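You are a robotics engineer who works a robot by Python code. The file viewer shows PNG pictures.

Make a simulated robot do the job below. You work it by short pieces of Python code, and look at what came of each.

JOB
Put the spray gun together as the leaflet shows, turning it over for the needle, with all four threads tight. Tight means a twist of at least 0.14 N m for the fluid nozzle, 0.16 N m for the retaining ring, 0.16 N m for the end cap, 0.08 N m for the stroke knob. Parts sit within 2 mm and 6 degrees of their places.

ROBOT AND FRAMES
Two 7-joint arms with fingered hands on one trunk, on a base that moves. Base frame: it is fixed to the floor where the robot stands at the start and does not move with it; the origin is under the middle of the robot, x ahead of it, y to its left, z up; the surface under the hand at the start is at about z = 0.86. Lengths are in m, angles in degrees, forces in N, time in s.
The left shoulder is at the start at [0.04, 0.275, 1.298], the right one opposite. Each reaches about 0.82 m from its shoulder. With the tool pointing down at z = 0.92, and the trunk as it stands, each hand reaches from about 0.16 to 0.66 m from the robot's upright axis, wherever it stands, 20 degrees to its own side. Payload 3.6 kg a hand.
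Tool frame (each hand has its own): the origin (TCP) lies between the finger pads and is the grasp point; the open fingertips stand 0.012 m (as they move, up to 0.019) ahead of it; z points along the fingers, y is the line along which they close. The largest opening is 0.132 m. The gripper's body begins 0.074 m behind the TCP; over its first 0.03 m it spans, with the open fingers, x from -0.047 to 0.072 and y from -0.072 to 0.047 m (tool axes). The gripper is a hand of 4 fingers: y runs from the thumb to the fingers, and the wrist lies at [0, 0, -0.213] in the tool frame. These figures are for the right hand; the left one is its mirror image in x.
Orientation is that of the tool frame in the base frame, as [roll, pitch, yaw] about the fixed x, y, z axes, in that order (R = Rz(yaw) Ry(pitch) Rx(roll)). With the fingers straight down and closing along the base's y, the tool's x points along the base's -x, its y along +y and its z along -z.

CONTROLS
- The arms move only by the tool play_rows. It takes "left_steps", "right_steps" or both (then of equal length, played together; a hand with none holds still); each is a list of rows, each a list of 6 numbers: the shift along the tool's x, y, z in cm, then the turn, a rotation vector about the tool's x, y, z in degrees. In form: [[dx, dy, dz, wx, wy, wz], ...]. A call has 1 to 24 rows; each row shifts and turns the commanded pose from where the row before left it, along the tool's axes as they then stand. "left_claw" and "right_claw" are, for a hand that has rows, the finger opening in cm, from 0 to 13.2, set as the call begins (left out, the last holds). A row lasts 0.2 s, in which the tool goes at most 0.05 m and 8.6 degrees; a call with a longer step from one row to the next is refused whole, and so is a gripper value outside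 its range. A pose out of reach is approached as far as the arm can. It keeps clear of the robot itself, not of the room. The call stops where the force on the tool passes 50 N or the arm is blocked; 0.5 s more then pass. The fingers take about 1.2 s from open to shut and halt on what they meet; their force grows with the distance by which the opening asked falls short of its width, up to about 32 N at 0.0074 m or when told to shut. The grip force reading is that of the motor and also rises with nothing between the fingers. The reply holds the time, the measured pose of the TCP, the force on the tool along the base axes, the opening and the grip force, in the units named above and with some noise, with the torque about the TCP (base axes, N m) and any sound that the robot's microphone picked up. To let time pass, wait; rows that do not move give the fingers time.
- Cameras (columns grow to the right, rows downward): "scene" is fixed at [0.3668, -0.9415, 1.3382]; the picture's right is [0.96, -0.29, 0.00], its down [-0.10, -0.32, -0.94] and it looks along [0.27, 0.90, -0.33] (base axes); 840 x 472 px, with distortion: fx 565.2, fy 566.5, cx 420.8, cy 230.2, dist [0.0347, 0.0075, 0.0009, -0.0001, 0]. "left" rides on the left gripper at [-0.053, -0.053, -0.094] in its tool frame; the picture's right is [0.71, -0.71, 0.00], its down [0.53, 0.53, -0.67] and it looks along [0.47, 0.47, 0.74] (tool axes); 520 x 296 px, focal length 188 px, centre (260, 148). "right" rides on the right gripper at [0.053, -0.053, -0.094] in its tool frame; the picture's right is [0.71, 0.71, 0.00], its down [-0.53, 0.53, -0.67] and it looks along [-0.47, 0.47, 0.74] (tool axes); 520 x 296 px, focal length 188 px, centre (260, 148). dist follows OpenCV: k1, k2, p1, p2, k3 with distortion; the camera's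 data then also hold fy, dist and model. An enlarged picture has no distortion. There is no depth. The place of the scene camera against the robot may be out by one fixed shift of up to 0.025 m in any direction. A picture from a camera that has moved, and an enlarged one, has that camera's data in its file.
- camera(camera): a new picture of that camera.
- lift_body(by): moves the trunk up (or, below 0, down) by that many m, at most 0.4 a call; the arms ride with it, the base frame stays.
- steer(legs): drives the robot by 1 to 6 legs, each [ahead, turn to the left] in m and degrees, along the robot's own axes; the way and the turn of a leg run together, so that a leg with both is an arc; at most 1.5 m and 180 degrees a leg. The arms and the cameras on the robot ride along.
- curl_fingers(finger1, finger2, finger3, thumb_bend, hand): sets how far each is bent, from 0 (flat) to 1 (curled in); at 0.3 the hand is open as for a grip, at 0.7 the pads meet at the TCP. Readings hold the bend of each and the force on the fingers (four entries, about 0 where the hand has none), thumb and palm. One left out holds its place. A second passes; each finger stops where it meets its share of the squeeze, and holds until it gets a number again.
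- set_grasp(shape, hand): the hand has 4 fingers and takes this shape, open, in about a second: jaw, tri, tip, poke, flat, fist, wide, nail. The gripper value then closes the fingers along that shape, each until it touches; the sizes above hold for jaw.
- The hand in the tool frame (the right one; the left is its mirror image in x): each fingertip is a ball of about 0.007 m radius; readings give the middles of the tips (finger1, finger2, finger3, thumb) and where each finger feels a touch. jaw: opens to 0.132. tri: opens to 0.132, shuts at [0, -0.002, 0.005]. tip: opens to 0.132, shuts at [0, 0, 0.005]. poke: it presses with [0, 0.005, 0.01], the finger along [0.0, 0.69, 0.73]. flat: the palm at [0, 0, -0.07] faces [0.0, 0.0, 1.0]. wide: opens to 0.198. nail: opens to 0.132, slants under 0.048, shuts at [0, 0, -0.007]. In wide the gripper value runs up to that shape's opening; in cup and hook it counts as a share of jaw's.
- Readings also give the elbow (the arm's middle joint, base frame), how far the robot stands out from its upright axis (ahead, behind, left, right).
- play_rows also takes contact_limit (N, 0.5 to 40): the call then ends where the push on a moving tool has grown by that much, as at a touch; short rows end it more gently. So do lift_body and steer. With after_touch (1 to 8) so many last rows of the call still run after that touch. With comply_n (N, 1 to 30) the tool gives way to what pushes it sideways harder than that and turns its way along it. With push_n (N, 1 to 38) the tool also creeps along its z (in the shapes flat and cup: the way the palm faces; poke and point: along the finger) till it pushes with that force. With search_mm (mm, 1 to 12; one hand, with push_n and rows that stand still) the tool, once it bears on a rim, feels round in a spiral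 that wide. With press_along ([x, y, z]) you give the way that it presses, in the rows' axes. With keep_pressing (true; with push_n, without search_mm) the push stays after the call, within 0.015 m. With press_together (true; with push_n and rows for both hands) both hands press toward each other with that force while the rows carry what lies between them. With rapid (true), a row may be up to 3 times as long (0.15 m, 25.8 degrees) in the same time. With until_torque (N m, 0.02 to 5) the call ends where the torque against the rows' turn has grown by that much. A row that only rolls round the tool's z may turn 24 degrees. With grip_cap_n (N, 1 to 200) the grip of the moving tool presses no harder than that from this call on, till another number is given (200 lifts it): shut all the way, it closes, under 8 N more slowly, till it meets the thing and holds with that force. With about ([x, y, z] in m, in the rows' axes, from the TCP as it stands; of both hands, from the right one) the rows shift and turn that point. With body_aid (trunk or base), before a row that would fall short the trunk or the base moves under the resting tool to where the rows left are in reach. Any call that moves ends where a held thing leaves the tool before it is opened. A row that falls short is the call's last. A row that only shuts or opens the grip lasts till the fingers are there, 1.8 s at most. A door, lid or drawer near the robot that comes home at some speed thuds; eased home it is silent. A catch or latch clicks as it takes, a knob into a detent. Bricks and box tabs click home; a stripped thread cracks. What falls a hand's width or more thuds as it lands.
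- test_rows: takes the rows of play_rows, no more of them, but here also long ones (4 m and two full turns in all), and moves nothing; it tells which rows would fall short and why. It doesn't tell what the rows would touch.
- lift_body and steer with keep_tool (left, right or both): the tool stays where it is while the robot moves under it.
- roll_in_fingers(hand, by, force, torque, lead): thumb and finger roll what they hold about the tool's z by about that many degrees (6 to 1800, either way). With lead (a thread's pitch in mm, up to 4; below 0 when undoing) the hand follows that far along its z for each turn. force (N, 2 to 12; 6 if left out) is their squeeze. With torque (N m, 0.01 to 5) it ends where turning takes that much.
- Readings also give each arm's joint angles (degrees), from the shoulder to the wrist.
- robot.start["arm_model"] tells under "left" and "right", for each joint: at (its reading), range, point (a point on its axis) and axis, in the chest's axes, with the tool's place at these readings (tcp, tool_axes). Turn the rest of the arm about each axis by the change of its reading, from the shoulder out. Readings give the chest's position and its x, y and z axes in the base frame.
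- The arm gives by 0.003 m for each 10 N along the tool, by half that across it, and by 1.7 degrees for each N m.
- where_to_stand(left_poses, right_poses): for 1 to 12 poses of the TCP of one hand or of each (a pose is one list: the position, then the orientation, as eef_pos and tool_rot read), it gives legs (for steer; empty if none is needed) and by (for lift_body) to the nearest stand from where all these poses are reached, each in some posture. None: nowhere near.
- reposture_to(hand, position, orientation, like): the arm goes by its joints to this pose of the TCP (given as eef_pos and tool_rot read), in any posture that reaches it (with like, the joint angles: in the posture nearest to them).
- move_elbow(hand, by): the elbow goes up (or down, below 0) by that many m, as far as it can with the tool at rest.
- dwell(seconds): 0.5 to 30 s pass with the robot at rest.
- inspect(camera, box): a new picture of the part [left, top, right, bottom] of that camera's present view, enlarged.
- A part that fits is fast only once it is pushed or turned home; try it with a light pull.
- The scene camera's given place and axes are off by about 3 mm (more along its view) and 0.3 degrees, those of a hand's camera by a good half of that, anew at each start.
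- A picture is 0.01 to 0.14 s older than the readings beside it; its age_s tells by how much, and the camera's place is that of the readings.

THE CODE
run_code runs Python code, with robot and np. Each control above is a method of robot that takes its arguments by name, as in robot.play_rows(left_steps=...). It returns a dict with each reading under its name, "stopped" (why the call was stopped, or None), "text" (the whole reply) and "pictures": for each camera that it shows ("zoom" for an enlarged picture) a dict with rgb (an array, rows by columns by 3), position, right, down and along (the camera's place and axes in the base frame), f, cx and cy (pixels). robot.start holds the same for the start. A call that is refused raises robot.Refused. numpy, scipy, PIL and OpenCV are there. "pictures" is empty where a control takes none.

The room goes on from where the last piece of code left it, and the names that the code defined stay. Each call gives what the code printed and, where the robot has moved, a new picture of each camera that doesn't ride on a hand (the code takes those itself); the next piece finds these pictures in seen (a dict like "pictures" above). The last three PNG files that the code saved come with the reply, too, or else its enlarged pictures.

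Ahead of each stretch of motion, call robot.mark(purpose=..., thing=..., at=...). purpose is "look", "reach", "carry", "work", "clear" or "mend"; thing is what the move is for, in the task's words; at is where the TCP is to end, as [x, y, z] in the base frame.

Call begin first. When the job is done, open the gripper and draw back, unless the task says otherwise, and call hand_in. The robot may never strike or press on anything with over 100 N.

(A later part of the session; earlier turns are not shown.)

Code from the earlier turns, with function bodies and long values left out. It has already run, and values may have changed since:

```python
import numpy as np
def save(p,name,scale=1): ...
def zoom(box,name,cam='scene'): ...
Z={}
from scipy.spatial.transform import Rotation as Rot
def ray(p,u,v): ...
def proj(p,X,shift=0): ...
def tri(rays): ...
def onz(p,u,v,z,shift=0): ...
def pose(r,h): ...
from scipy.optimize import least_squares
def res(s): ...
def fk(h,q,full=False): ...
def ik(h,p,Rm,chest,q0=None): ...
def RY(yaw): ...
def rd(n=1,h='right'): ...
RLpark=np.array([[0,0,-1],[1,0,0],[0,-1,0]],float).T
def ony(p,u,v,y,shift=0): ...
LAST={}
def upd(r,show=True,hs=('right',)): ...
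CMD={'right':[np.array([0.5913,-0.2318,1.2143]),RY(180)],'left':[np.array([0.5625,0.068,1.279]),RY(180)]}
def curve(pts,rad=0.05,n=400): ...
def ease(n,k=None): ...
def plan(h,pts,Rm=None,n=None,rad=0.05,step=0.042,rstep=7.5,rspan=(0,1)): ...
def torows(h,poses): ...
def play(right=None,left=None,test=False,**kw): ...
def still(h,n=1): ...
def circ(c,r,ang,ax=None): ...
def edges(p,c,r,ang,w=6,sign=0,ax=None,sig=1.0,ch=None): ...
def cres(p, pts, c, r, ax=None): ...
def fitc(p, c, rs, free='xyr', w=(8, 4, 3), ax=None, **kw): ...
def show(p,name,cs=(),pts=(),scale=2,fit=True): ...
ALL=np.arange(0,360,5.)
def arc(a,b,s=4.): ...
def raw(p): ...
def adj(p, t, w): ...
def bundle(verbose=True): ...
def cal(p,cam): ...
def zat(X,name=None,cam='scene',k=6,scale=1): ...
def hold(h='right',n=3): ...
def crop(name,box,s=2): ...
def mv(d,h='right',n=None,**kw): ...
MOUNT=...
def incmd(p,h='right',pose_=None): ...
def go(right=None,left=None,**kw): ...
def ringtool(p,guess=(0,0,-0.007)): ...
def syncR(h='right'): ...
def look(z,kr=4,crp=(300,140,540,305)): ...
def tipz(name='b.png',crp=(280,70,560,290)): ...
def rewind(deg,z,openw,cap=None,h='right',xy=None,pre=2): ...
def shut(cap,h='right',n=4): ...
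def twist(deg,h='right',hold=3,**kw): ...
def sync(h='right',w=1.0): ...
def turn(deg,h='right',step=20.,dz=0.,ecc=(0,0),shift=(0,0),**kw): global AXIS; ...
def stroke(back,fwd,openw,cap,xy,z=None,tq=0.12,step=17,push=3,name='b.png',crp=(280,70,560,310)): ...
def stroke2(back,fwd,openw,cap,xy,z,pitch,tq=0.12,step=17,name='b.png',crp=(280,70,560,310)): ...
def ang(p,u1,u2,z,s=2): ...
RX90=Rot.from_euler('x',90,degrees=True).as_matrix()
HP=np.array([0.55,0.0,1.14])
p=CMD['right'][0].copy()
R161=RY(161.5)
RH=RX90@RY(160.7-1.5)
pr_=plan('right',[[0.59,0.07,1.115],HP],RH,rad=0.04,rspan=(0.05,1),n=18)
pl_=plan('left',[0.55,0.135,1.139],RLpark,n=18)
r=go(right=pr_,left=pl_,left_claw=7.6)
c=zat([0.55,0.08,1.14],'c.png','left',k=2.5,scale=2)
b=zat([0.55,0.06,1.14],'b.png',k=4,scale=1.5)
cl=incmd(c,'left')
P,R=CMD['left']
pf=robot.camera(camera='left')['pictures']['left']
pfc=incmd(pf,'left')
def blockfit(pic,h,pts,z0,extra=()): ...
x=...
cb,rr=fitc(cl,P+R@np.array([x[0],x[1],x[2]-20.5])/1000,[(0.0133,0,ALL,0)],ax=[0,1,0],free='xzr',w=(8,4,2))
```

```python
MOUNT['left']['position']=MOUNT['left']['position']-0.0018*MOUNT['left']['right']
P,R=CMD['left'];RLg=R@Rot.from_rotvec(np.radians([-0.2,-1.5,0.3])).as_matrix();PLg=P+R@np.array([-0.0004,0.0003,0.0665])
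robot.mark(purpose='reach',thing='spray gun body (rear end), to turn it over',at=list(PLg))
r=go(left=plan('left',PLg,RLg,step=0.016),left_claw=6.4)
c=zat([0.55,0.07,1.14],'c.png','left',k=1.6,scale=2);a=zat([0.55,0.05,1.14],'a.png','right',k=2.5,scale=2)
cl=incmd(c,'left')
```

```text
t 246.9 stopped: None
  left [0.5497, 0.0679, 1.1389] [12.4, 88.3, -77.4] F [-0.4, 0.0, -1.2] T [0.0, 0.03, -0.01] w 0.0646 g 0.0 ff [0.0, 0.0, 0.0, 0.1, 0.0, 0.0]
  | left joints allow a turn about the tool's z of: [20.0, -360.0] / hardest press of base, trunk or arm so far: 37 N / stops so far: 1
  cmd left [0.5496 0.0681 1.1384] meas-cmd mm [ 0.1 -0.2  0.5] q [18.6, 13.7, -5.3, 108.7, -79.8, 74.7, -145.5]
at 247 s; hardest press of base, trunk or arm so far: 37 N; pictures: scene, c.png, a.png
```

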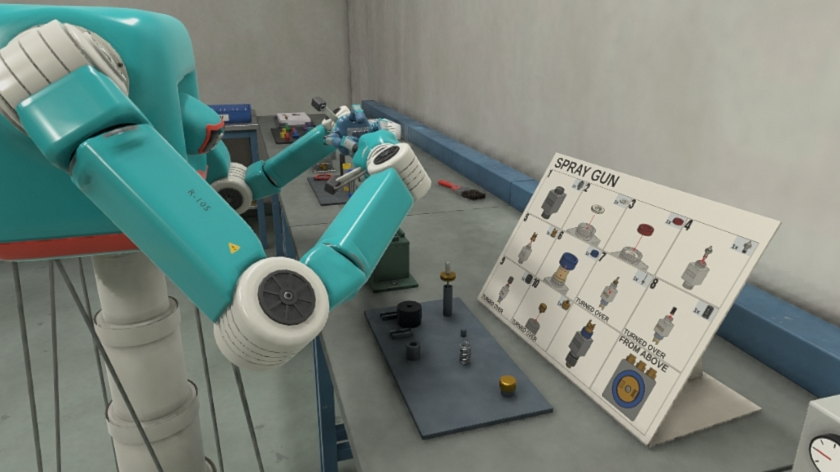

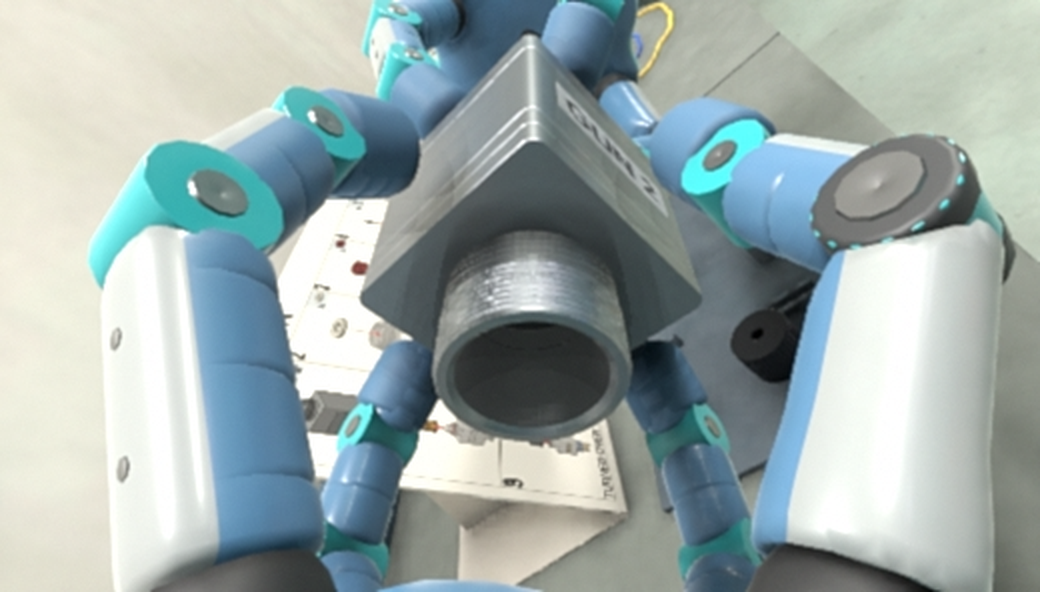

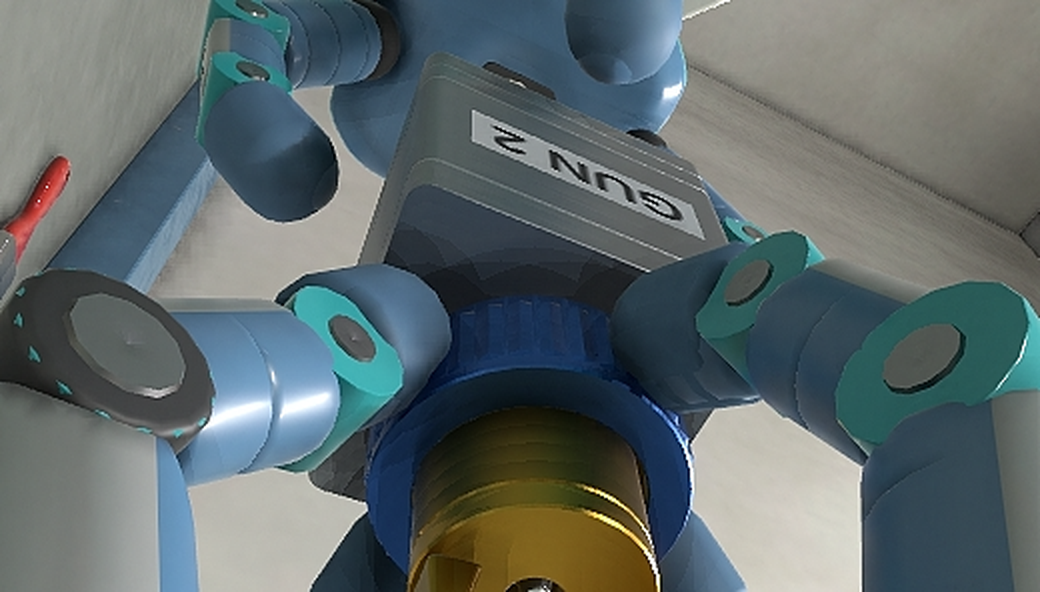

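```python
x=blockfit(cl,'left',[((-1,-1,0),(533,139)),((-1,1,0),(361,300)),((1,-1,0),(702,299)),((-1,-1,0.0533),(529,35))],-3)
if -6.5<x[2]<-0.5:
    r=shut(30,h='left',n=5);upd(r,hs=('right',))
    c=zat([0.55,0.07,1.14],'c.png','left',k=1.6,scale=2)
```

```text
block in tool [ 0.23  0.72 -2.79 -0.24 -0.15 -0.06] [-0.  -0.4  0.2  0.5 -0.5  0.1  0.3 -0.2 -0.2 -0.2]
t 249.2 stopped: None
  left [0.5497, 0.0678, 1.1389] [13.1, 88.3, -76.6] F [-0.1, -0.6, -0.7] T [0.02, -0.01, 0.01] w 0.0472 g 30.0 ff [26.1, 26.8, 25.6, 0.1, 28.5, 0.0]
  | left joints allow a turn about the tool's z of: [20.0, -360.0] / hardest press of base, trunk or arm so far: 37 N / stops so far: 1
  cmd left [0.5496 0.0681 1.1384] meas-cmd mm [ 0.1 -0.3  0.5] q [18.6, 13.7, -5.3, 108.8, -79.8, 74.7, -145.5]
  mean [0.04, -0.54, 0.31] touch [[-0.0251, -0.0001, 0.0045], [0.0007, 0.0248, 0.0043], [0.0251, 0.0002, 0.0031], [0.0002, -0.0247, 0.0043]]
t 249.2 stopped: None
  right [0.5501, 0.001, 1.141] [90.1, -20.7, -179.9] F [0.6, 0.7, -6.0] T [-0.17, 0.02, 0.01] w 0.0347 g 25.8 ff [22.5, 23.0, 24.1, 0.1, 27.4, 0.0]
  | left joints allow a turn about the tool's z of: [20.0, -360.0] / hardest press of base, trunk or arm so far: 37 N / stops so far: 1
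at 249 s; hardest press of base, trunk or arm so far: 37 N; pictures: scene, c.png
```

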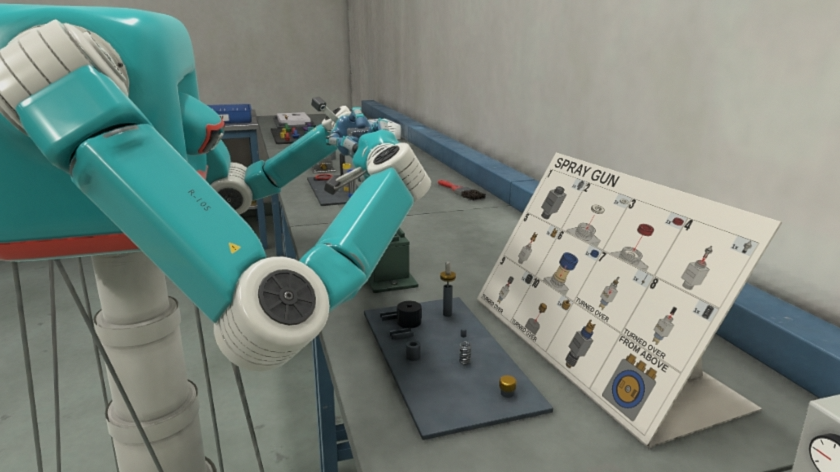

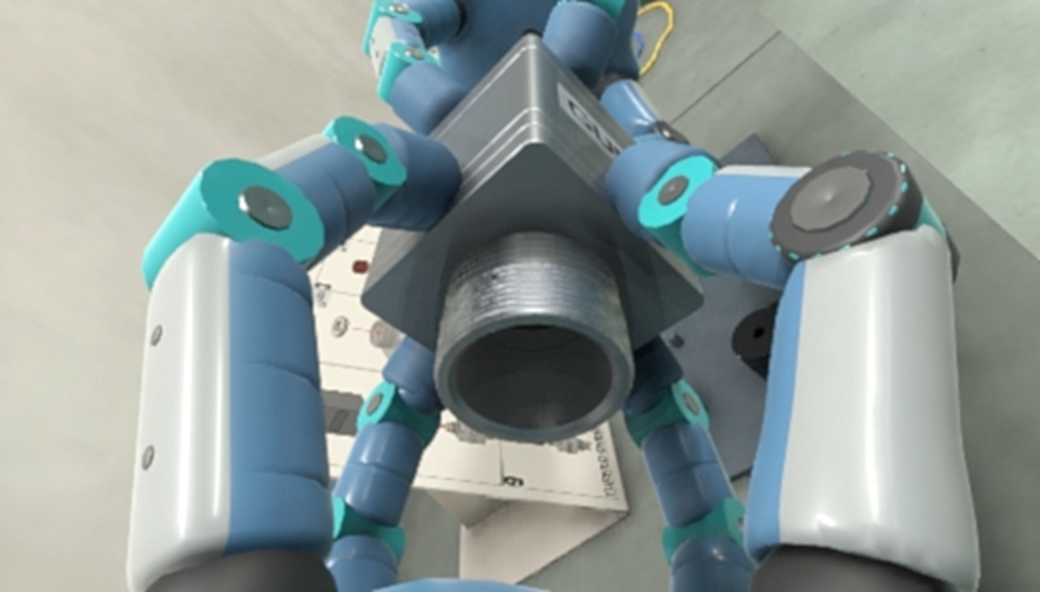

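```python
robot.mark(purpose='clear',thing='spray gun body (handed to the left hand)',at=[0.55,-0.07,1.14])
p,R=CMD['right'];p=p.copy()
r=go(right=[(p+[0,-y/1000,0],R) for y in (0,0,1,8,24,45,62,70)],right_claw=6.0,grip_cap_n=200);upd(r,hs=('left',));print(r.get('left_touch'))
c=zat([0.55,0.07,1.14],'c.png','left',k=1.6,scale=2);a=zat([0.55,0.0,1.14],'a.png','right',k=3,scale=2)
sync();sync('left',0.6)
ND=np.array([0.6520,-0.1302]);R225=RY(225);RL90=RY(90.5)
pr_=plan('right',[[0.59,-0.14,1.12],[*ND,1.03]],R225,rad=0.06,n=20)
pl_=plan('left',[[0.5955,0.082,1.125],[0.5955,0.082,1.068]],RL90,rad=0.03,rspan=(0,0.8),n=20)
play(right=pr_,left=pl_,test=True)
print(np.abs(np.array(torows('left',pl_))).max(0),np.linalg.norm(np.array(torows('right',pr_))[:,3:],axis=1).max())
```

```text
t 252.1 stopped: None
  right [0.549, -0.0688, 1.1419] [89.7, -20.7, -179.9] F [-0.2, -0.8, -0.8] T [0.02, 0.0, 0.02] w 0.0597 g 0.2 ff [0.0, 0.1, 0.1, 0.0, 0.1, 0.0]
  | right joints allow a turn about the tool's z of: [240.0, -140.0] / hardest press of base, trunk or arm so far: 37 N / stops so far: 1
  cmd right [ 0.5505 -0.0692  1.1405] meas-cmd mm [-1.5  0.4  1.4] q [25.8, 38.7, -26.3, 109.9, 122.1, -50.0, -43.5]
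t 252.1 stopped: None
  left [0.5512, 0.0674, 1.1378] [15.0, 88.7, -74.7] F [-0.3, -0.2, 1.0] T [0.18, 0.02, 0.0] w 0.0472 g 29.7 ff [25.5, 26.7, 28.0, 0.1, 28.6, 0.0]
  | right joints allow a turn about the tool's z of: [240.0, -140.0] / hardest press of base, trunk or arm so far: 37 N / stops so far: 1
[[-0.0254, 0.0001, 0.004], [-0.0001, 0.0254, 0.0047], [0.025, -0.0001, 0.0048], [0.0001, -0.0257, 0.0048]]
every row is in reach
left fingertips at the last pose, as now bent (base frame): [[0.594, 0.053, 1.064], [0.622, 0.081, 1.064], [0.594, 0.109, 1.064], [0.566, 0.081, 1.064]]
right fingertips at the last pose, as now bent (base frame): [[0.626, -0.157, 1.025], [0.626, -0.105, 1.024], [0.679, -0.105, 1.024], [0.679, -0.157, 1.025]]
[0.3849 0.5318 0.579  0.0078 6.744  0.0311] 6.345079124449192
at 252 s; hardest press of base, trunk or arm so far: 37 N; pictures: scene, c.png, a.png
```

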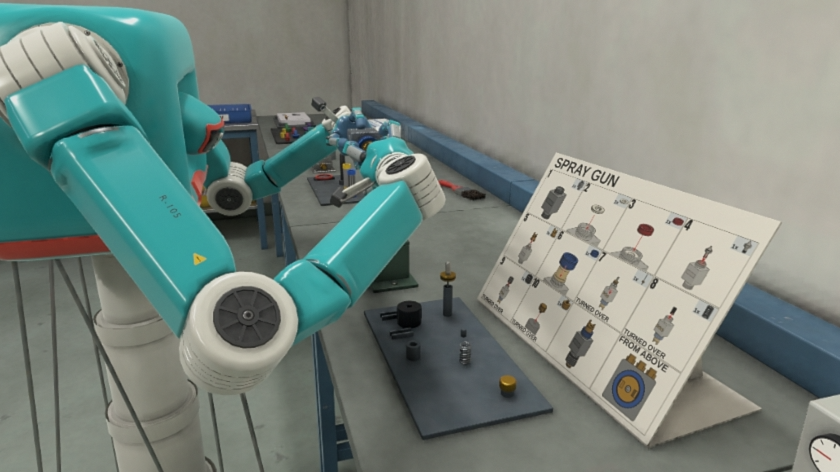

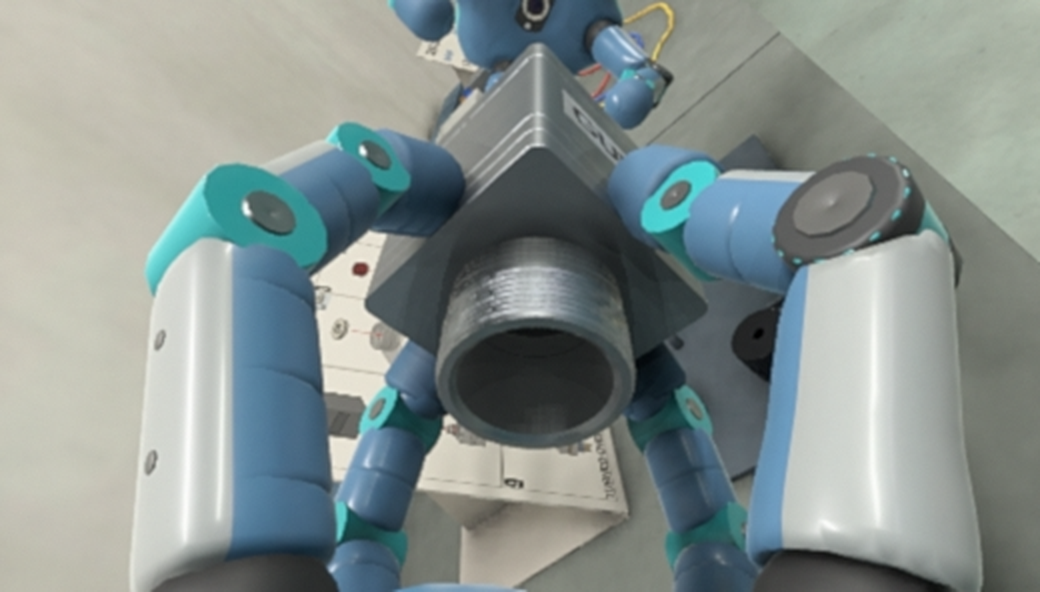

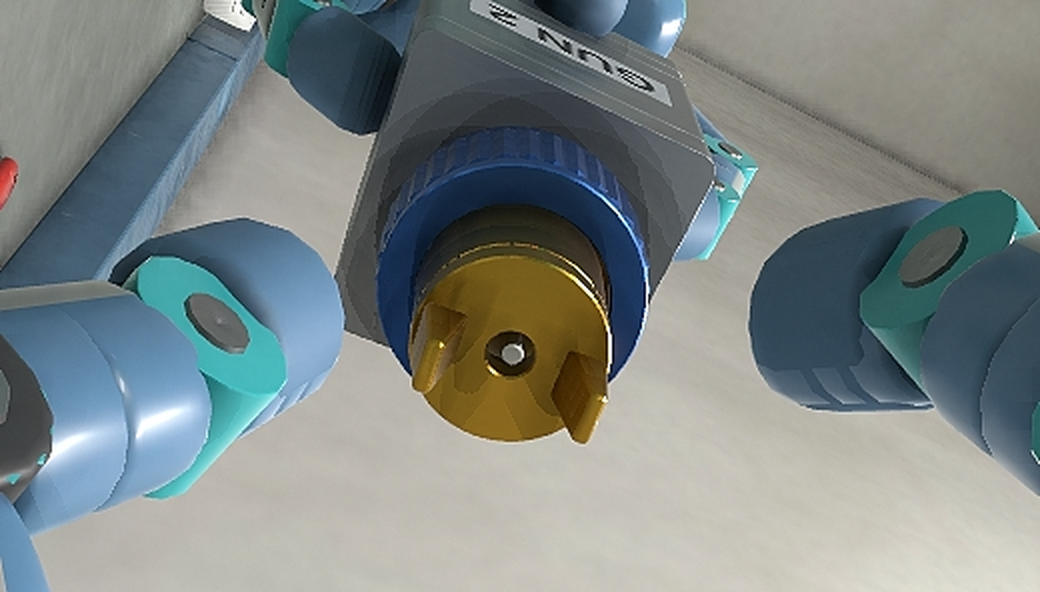

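```python
ac=incmd(a)
def angy(p,u1,u2,y):
    d=ony(p,u2[0]/2,u2[1]/2,y)-ony(p,u1[0]/2,u1[1]/2,y);return np.degrees(np.arctan2(d[0],d[2]))
print('block',angy(ac,(440,33),(700,145),0.0195),'horns',angy(ac,(430,365),(591,420),-0.031))
robot.mark(purpose='carry',thing='spray gun body: set it nose down in the stand',at=[0.5955,0.082,0.993])
r=go(right=pr_,left=pl_,right_claw=3.0);print(r.get('left_touch'))
sync(w=0.6);sync('left',0.6)
b=zat([0.595,0.082,0.99],'b.png',scale=1.5);c=zat([0.595,0.082,1.0],'c.png','left',k=2.5,scale=2);a=zat([0.595,0.082,0.98],'a.png','right',k=5,scale=2)
```

```text
block -2.604031156297777 horns -3.173832484149119
t 257.2 stopped: None
  right [0.6534, -0.1306, 1.0301] [179.9, 0.0, -134.8] F [0.2, 0.2, -0.7] T [-0.01, 0.0, -0.02] w 0.0297 g 0.1 ff [0.0, 0.0, 0.1, 0.1, 0.0, 0.0]
  left [0.5938, 0.08, 1.0681] [-179.9, 0.4, 90.2] F [-0.3, 0.5, 0.0] T [0.01, 0.03, 0.0] w 0.047 g 30.4 ff [26.7, 26.4, 25.6, 0.1, 27.5, 0.1]
  | left joints allow a turn about the tool's z of: [60.0, -280.0] / right joints allow a turn about the tool's z of: [250.0, -90.0] / hardest press of base, trunk or arm so far: 37 N / stops so far: 1
  cmd right [ 0.652  -0.1302  1.03  ] meas-cmd mm [ 1.4 -0.4  0.1] q [71.8, 34.2, -61.7, 83.5, 77.5, -94.6, -74.8]
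  cmd left [0.5955 0.082  1.068 ] meas-cmd mm [-1.7 -2.   0.1] q [76.4, 32.8, -62.9, 95.3, -97.4, 96.9, -104.6]
[[-0.0244, -0.0002, 0.0029], [-0.0005, 0.0253, 0.0037], [0.0244, 0.0002, 0.0029], [0.0001, -0.0256, 0.0039]]
at 257 s; hardest press of base, trunk or arm so far: 37 N; pictures: scene, b.png, c.png, a.png
```

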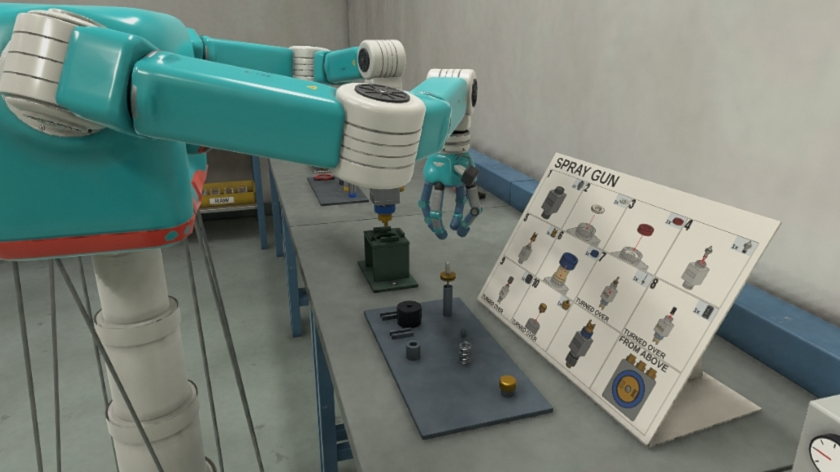

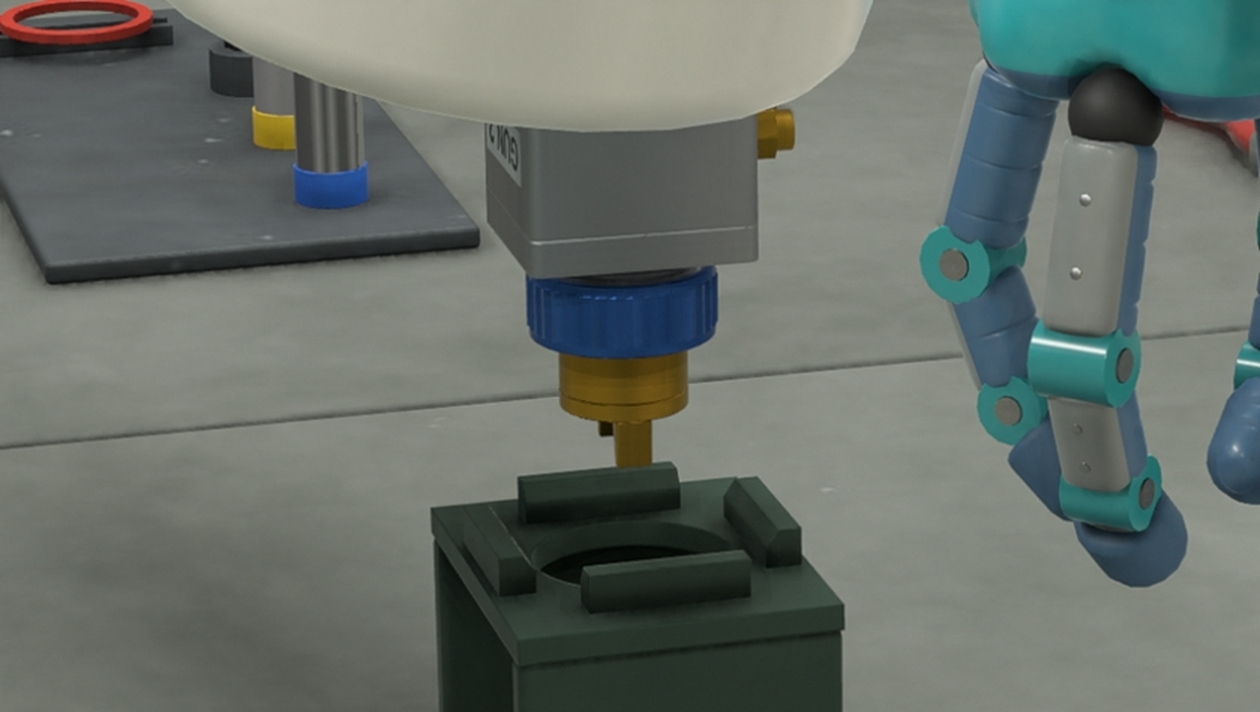

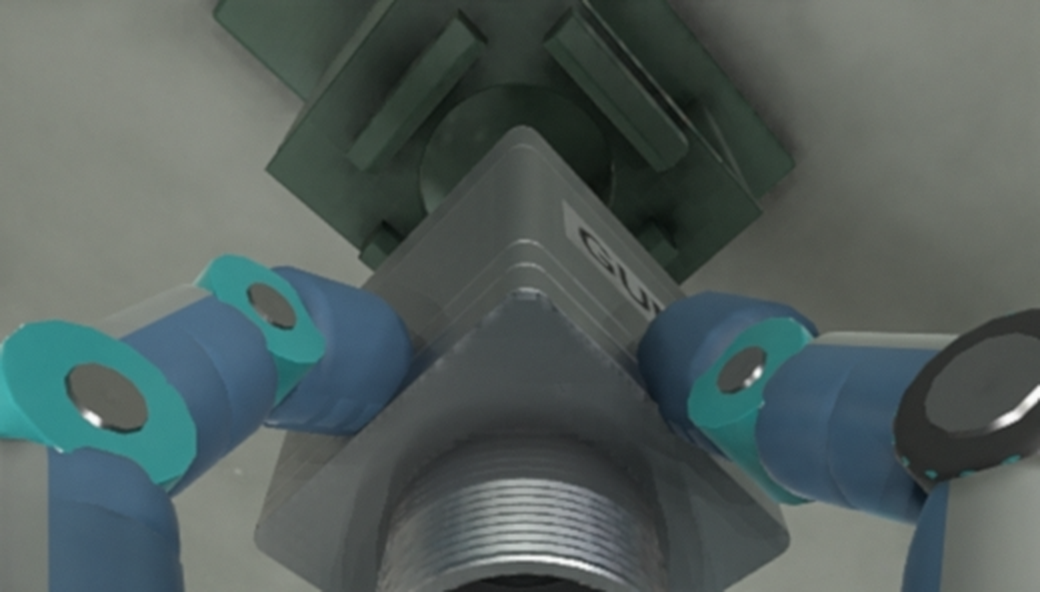

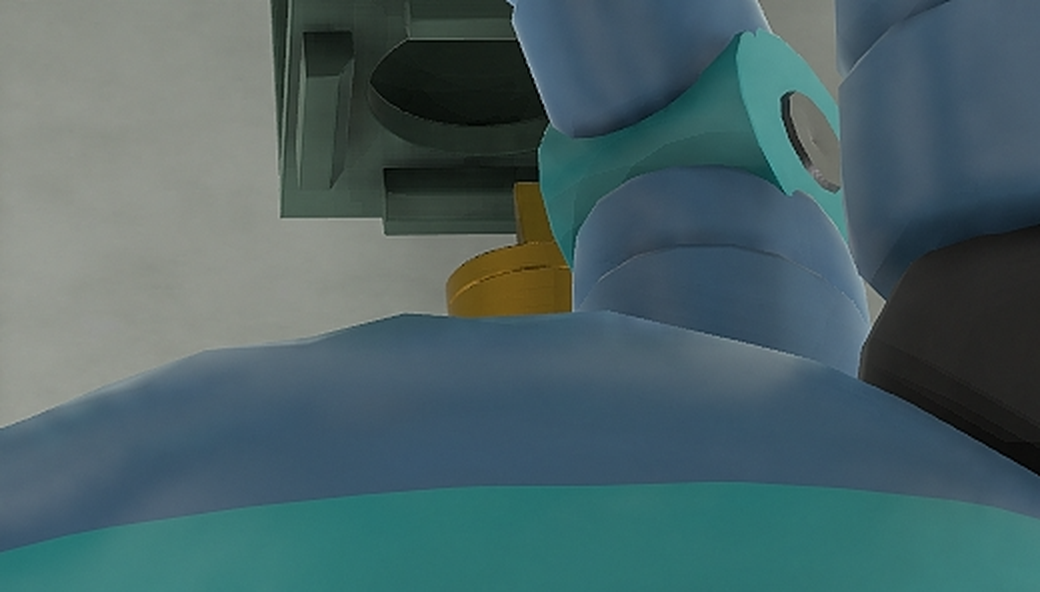

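```python
cl=incmd(c,'left');P,R=CMD['left']
x=blockfit(cl,'left',[((-1,-1,0),(528,291)),((-1,1,0),(254,539)),((1,-1,0),(791,540)),((-1,-1,0.0533),(523,126))],-3)
Q=R@Rot.from_rotvec(np.radians(x[3:6])).as_matrix();o=P+R@(x[:3]/1000);print('block rear',o,'front',o+Q@[0,0,0.0533],'ring',o+Q@[0,0,0.066],Rot.from_matrix(Q).as_euler('xyz',degrees=True))
for z in (0.940,0.9425):
    A_=onz(cl,266/2,168/2,z);B_=onz(cl,763/2,211/2,z);d=B_-A_;print(z,(A_+B_)/2,np.linalg.norm(d)/np.sqrt(2),np.degrees(np.arctan2(d[1],d[0]))-135)
cs=[onz(b,u/1.5,v/1.5,0.9415) for u,v in [(431,508),(757,477),(845,603),(518,645)]];print(np.array(cs),np.mean(cs,0))
print('ring in scene',ony(b,622.5/1.5,315/1.5,0.082),'blk',ony(b,622.5/1.5,230/1.5,0.082))
ch,rr=fitc(cl,onz(cl,517/2,172/2,0.9415),[(0.022,0,arc(110,340),0)],w=(4,3,2));show(cl,'c.png')
```

```text
block in tool [ 0.33  0.53 -3.23  0.02 -0.05  0.3 ] [-0.2 -2.   2.1  1.2 -1.5  2.1 -0.5 -0.9  0.  -0. ]
block rear [0.595  0.0812 1.0713] front [0.5949 0.0807 1.018 ] ring [0.5949 0.0806 1.0053] [-179.8815    0.4495   89.9041]
0.94 [0.5971 0.0828 0.94  ] 0.08213412617502676 -4.58392631477065
0.9425 [0.5965 0.0822 0.9425] 0.0812118401444462 -4.5839263147705935
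[[0.5592 0.1313 0.9415]
 [0.6358 0.1309 0.9415]
 [0.6335 0.0455 0.9415]
 [0.5603 0.041  0.9415]] [0.5972 0.0872 0.9415]
ring in scene [0.5938 0.082  0.9994] blk [0.5942 0.082  1.0186]
fit [593.84  78.72 941.5 ] r [22.07] med px 0.56 n 35
at 257 s; hardest press of base, trunk or arm so far: 37 N; pictures: c.png
```

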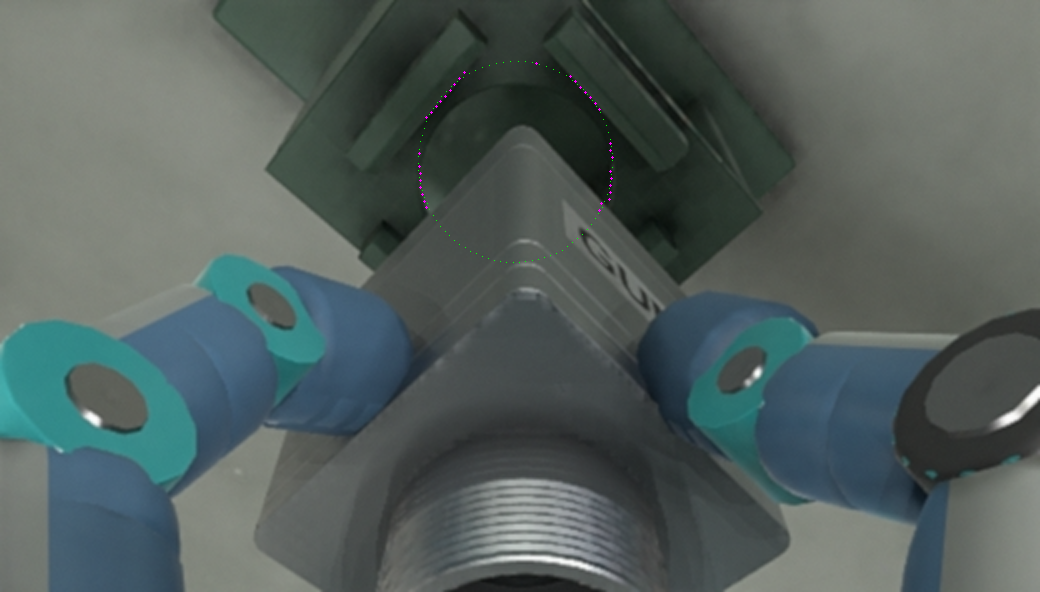

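```python
an=[ang(cl,(266,168),(360,250),0.9415),ang(cl,(763,211),(682,283),0.9415),ang(cl,(266,168),(305,115),0.9415),ang(cl,(763,211),(590,5),0.9415),ang(cl,(347,156),(462,10),0.951)];print(np.round(an,1),np.round((np.array(an)+45)%90-45,1))
yawS=np.median((np.array(an)+45)%90-45);print(yawS)
RL90=RY(90.2+0.3+np.clip(yawS,-1,2.5))
p0=P+[0.0021,0.0016,0]
r=go(left=plan('left',[p0-[0,0,0.02],[p0[0],p0[1],1.008]],RL90,rad=0.015,step=0.012,rspan=(0,0.4)),contact_limit=8)
b=zat([0.595,0.082,0.97],'b.png',scale=1.5);c=zat([0.595,0.082,0.97],'c.png','left',k=2.2,scale=2)
```

```text
[  90.6    1.7 -177.8  -89.2 -177.9] [0.6 1.7 2.2 0.8 2.1]
1.727298036803333
t 260.7 stopped: stopped in row 7 (left hand): the force on the tool changed by as much as was asked; the commanded pose now lies on the row's line, as far along as the tool got
  left [0.596, 0.0817, 1.0141] [179.9, -0.1, 92.2] F [-1.6, -1.0, 1.6] T [0.12, -0.01, -0.03] w 0.0473 g 30.1 ff [28.2, 27.8, 28.0, 0.0, 29.0, 0.0]
  | left joints allow a turn about the tool's z of: [70.0, -280.0] / hardest press of base, trunk or arm so far: 37 N / stops so far: 1 / stopped in row 7 (left hand): the force on the tool changed by as much as was asked; the commanded pose now lies on the row's line, as far along as the tool got
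  cmd left [0.596  0.0817 1.0141] meas-cmd mm [0. 0. 0.] q [72.4, 31.3, -66.9, 93.3, -102.2, 92.4, -104.1]
at 261 s; hardest press of base, trunk or arm so far: 37 N; pictures: scene, b.png, c.png
```

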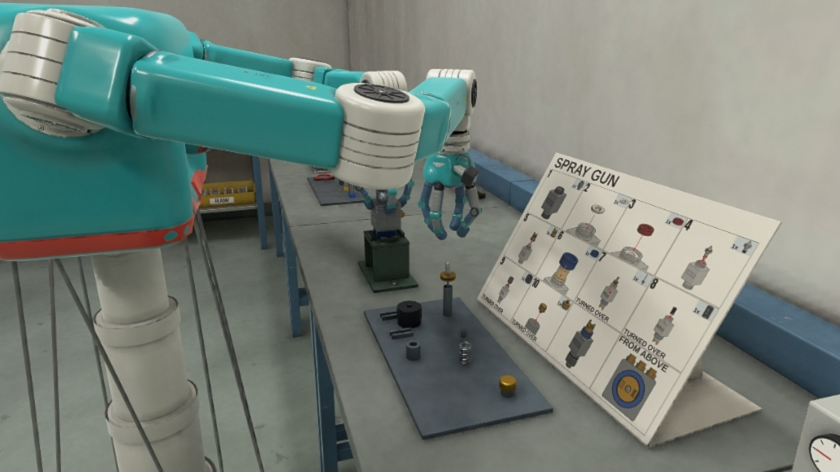

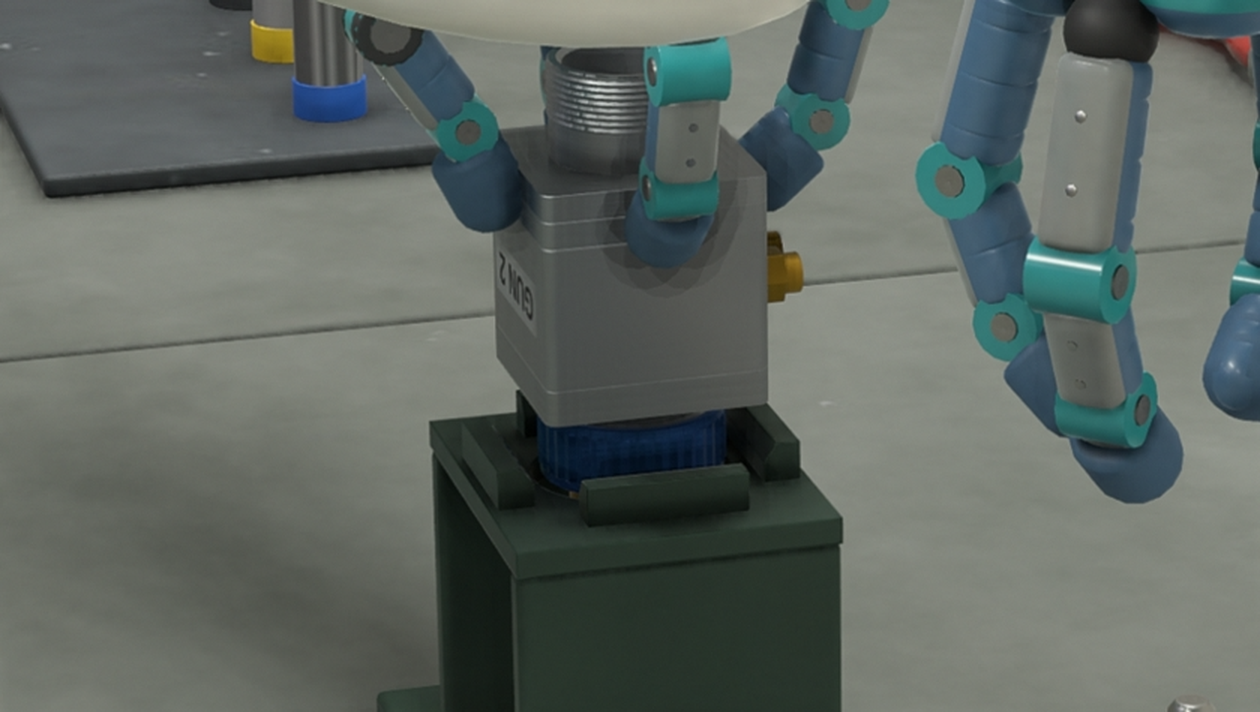

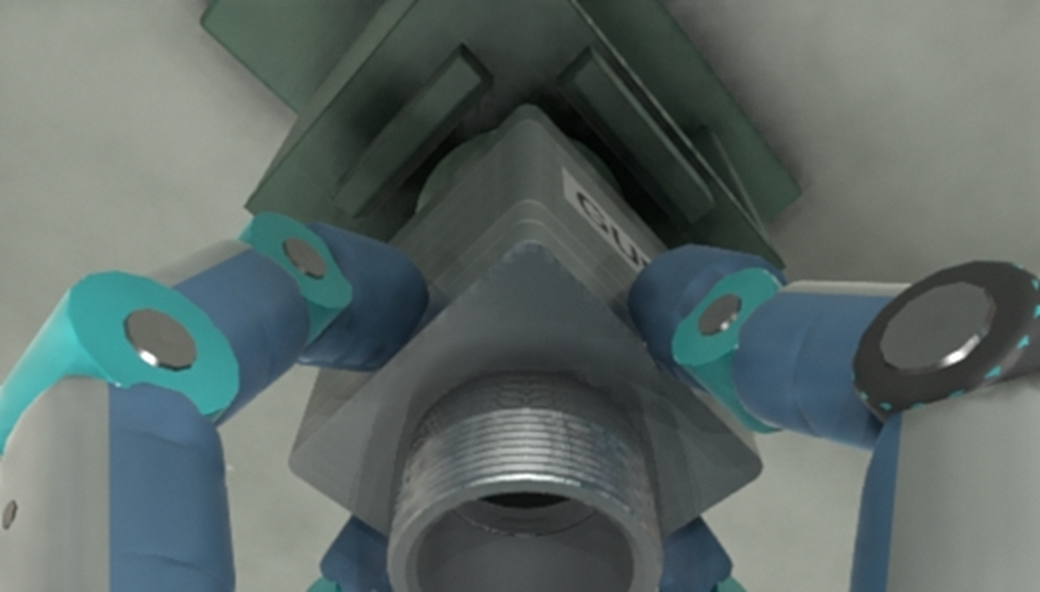

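```python
p=np.array([p0[0],p0[1],r['left_eef_pos'][2]]);CMD['left']=[p.copy(),RL90];p1=p+[-0.0007,-0.0011,0]
r=go(left=[(p1+[0,0,0.0006],RL90)]+[(p1+[0,0,-z/1000],RL90) for z in (0.5,3,6,9,12,15,18,21,23)],contact_limit=9)
b=zat([0.595,0.082,0.97],'b.png',scale=1.5);c=zat([0.595,0.082,0.97],'c.png','left',k=2.2,scale=2)
```

```text
t 262.3 stopped: stopped in row 6 (left hand): the force on the tool changed by as much as was asked; the commanded pose now lies on the row's line, as far along as the tool got
  left [0.594, 0.081, 1.0145] [179.7, -0.5, 92.1] F [-0.5, -0.5, 3.7] T [0.13, -0.05, -0.03] w 0.0474 g 29.9 ff [28.7, 29.2, 29.4, 0.0, 29.5, 0.0]
  | left joints allow a turn about the tool's z of: [70.0, -280.0] / hardest press of base, trunk or arm so far: 37 N / stops so far: 1 / stopped in row 6 (left hand): the force on the tool changed by as much as was asked; the commanded pose now lies on the row's line, as far along as the tool got
  cmd left [0.594  0.081  1.0145] meas-cmd mm [0. 0. 0.] q [72.5, 31.1, -67.2, 93.5, -102.5, 92.4, -103.6]
at 262 s; hardest press of base, trunk or arm so far: 37 N; pictures: scene, b.png, c.png
```

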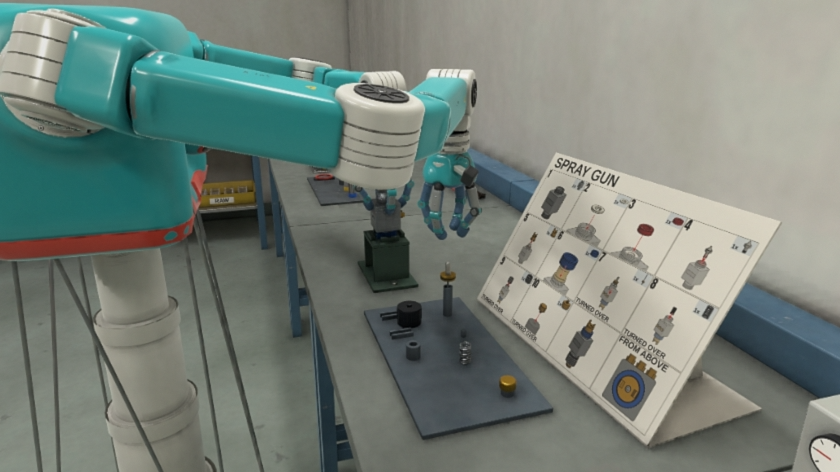

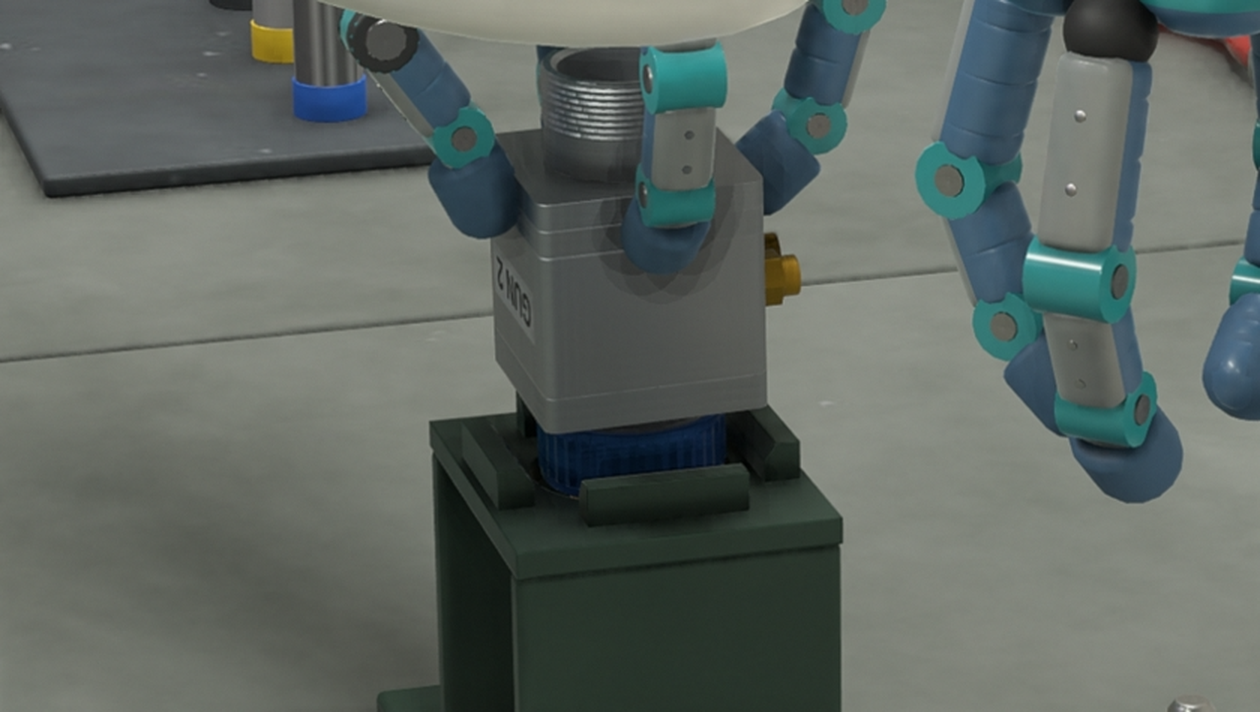

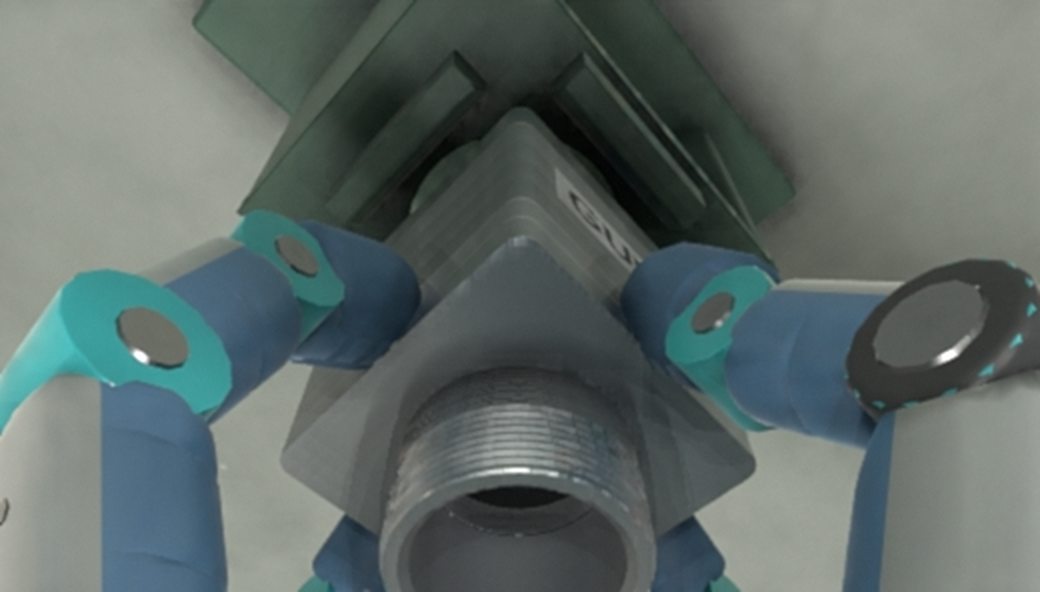

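```python
p=np.array([p1[0],p1[1],r['left_eef_pos'][2]]);CMD['left']=[p.copy(),RL90];p2=p+[-0.0002,-0.0008,0]
r=go(left=[(p+[0,0,0.002],RL90),(p2+[0,0,0.004],RL90),(p2+[0,0,0.004],RL90),(p2+[0,0,0.004],RL90)]);print(r.get('left_mean force'))
b=zat([0.595,0.082,0.97],'b.png',scale=1.5);c=zat([0.595,0.082,0.97],'c.png','left',k=2.2,scale=2)
```

```text
t 263.6 stopped: None
  left [0.5951, 0.0823, 1.015] [179.8, -0.3, 92.1] F [1.0, 0.9, -0.1] T [0.0, -0.02, 0.02] w 0.0473 g 30.1 ff [27.7, 29.0, 27.6, 0.0, 28.9, 0.0]
  | left joints allow a turn about the tool's z of: [70.0, -280.0] / hardest press of base, trunk or arm so far: 37 N / stops so far: 1
  cmd left [0.5957 0.0805 1.0185] meas-cmd mm [-0.6  1.8 -3.5] q [72.6, 31.2, -67.0, 93.7, -102.2, 92.4, -103.6]
[-0.12, 0.13, 0.01]
at 264 s; hardest press of base, trunk or arm so far: 37 N; pictures: scene, b.png, c.png
```

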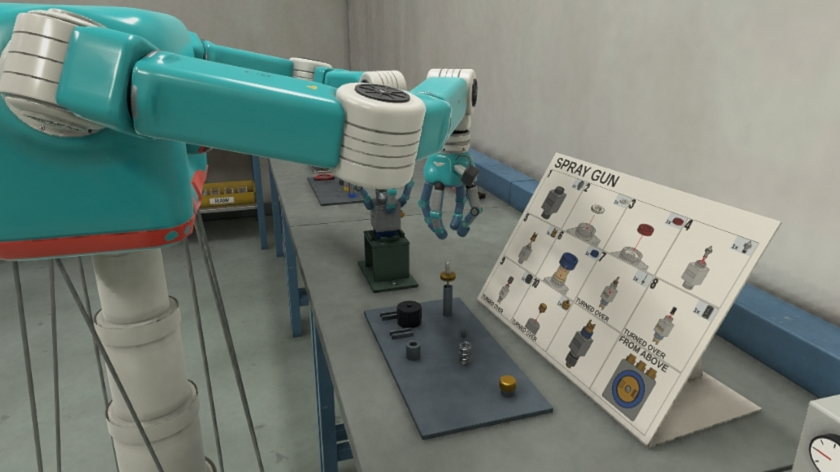

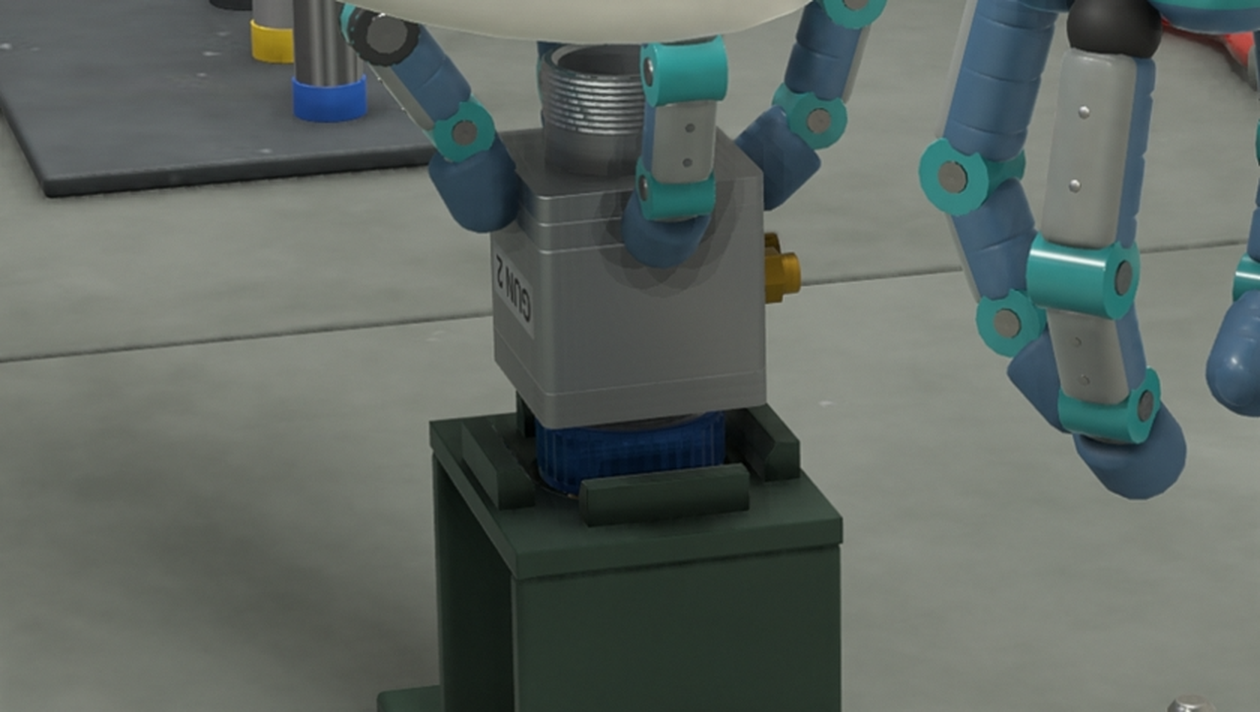

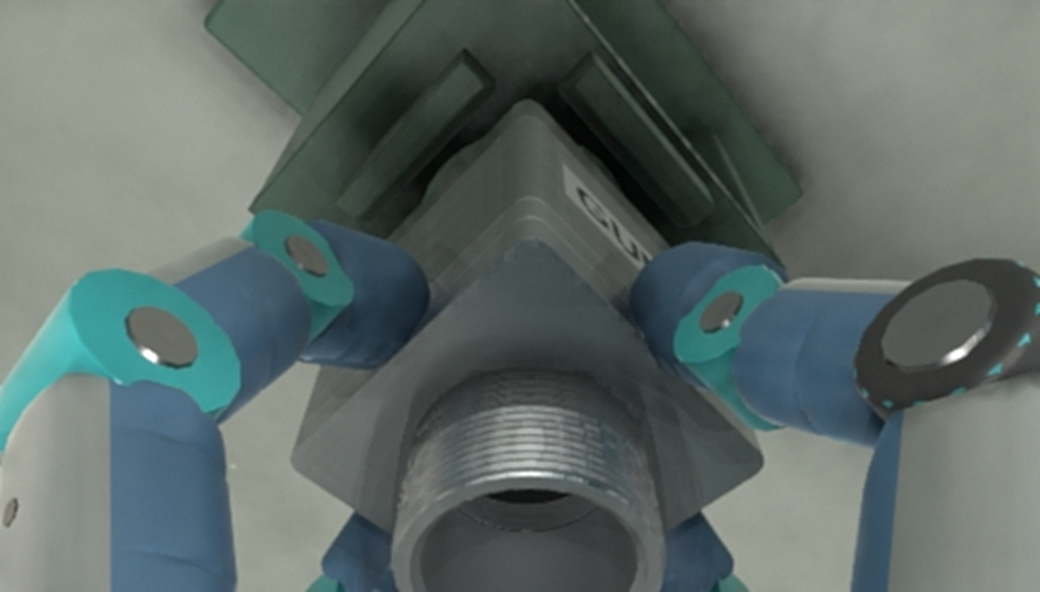

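```python
p=CMD['left'][0].copy()
r=go(left=[(p+[0,0,-z/1000],RL90) for z in (1.5,4,7,10,13,16,19,22,24,26)],contact_limit=8)
b=zat([0.595,0.082,0.97],'b.png',scale=1.5);c=zat([0.595,0.082,0.97],'c.png','left',k=2.2,scale=2)
```

```text
t 266.4 stopped: stopped in row 10 (left hand): the force on the tool changed by as much as was asked; the commanded pose now lies on the row's line, as far along as the tool got
  left [0.597, 0.0813, 0.994] [179.8, -0.2, 92.1] F [-0.6, 0.6, 2.7] T [0.0, 0.04, 0.02] w 0.0474 g 29.9 ff [28.3, 29.1, 27.8, 0.0, 29.6, 0.0]
  | left joints allow a turn about the tool's z of: [70.0, -290.0] / hardest press of base, trunk or arm so far: 37 N / stops so far: 1 / stopped in row 10 (left hand): the force on the tool changed by as much as was asked; the commanded pose now lies on the row's line, as far along as the tool got
  cmd left [0.597  0.0813 0.994 ] meas-cmd mm [0. 0. 0.] q [71.0, 30.6, -68.5, 92.4, -104.0, 90.4, -104.4]
at 266 s; hardest press of base, trunk or arm so far: 37 N; pictures: scene, b.png, c.png
```

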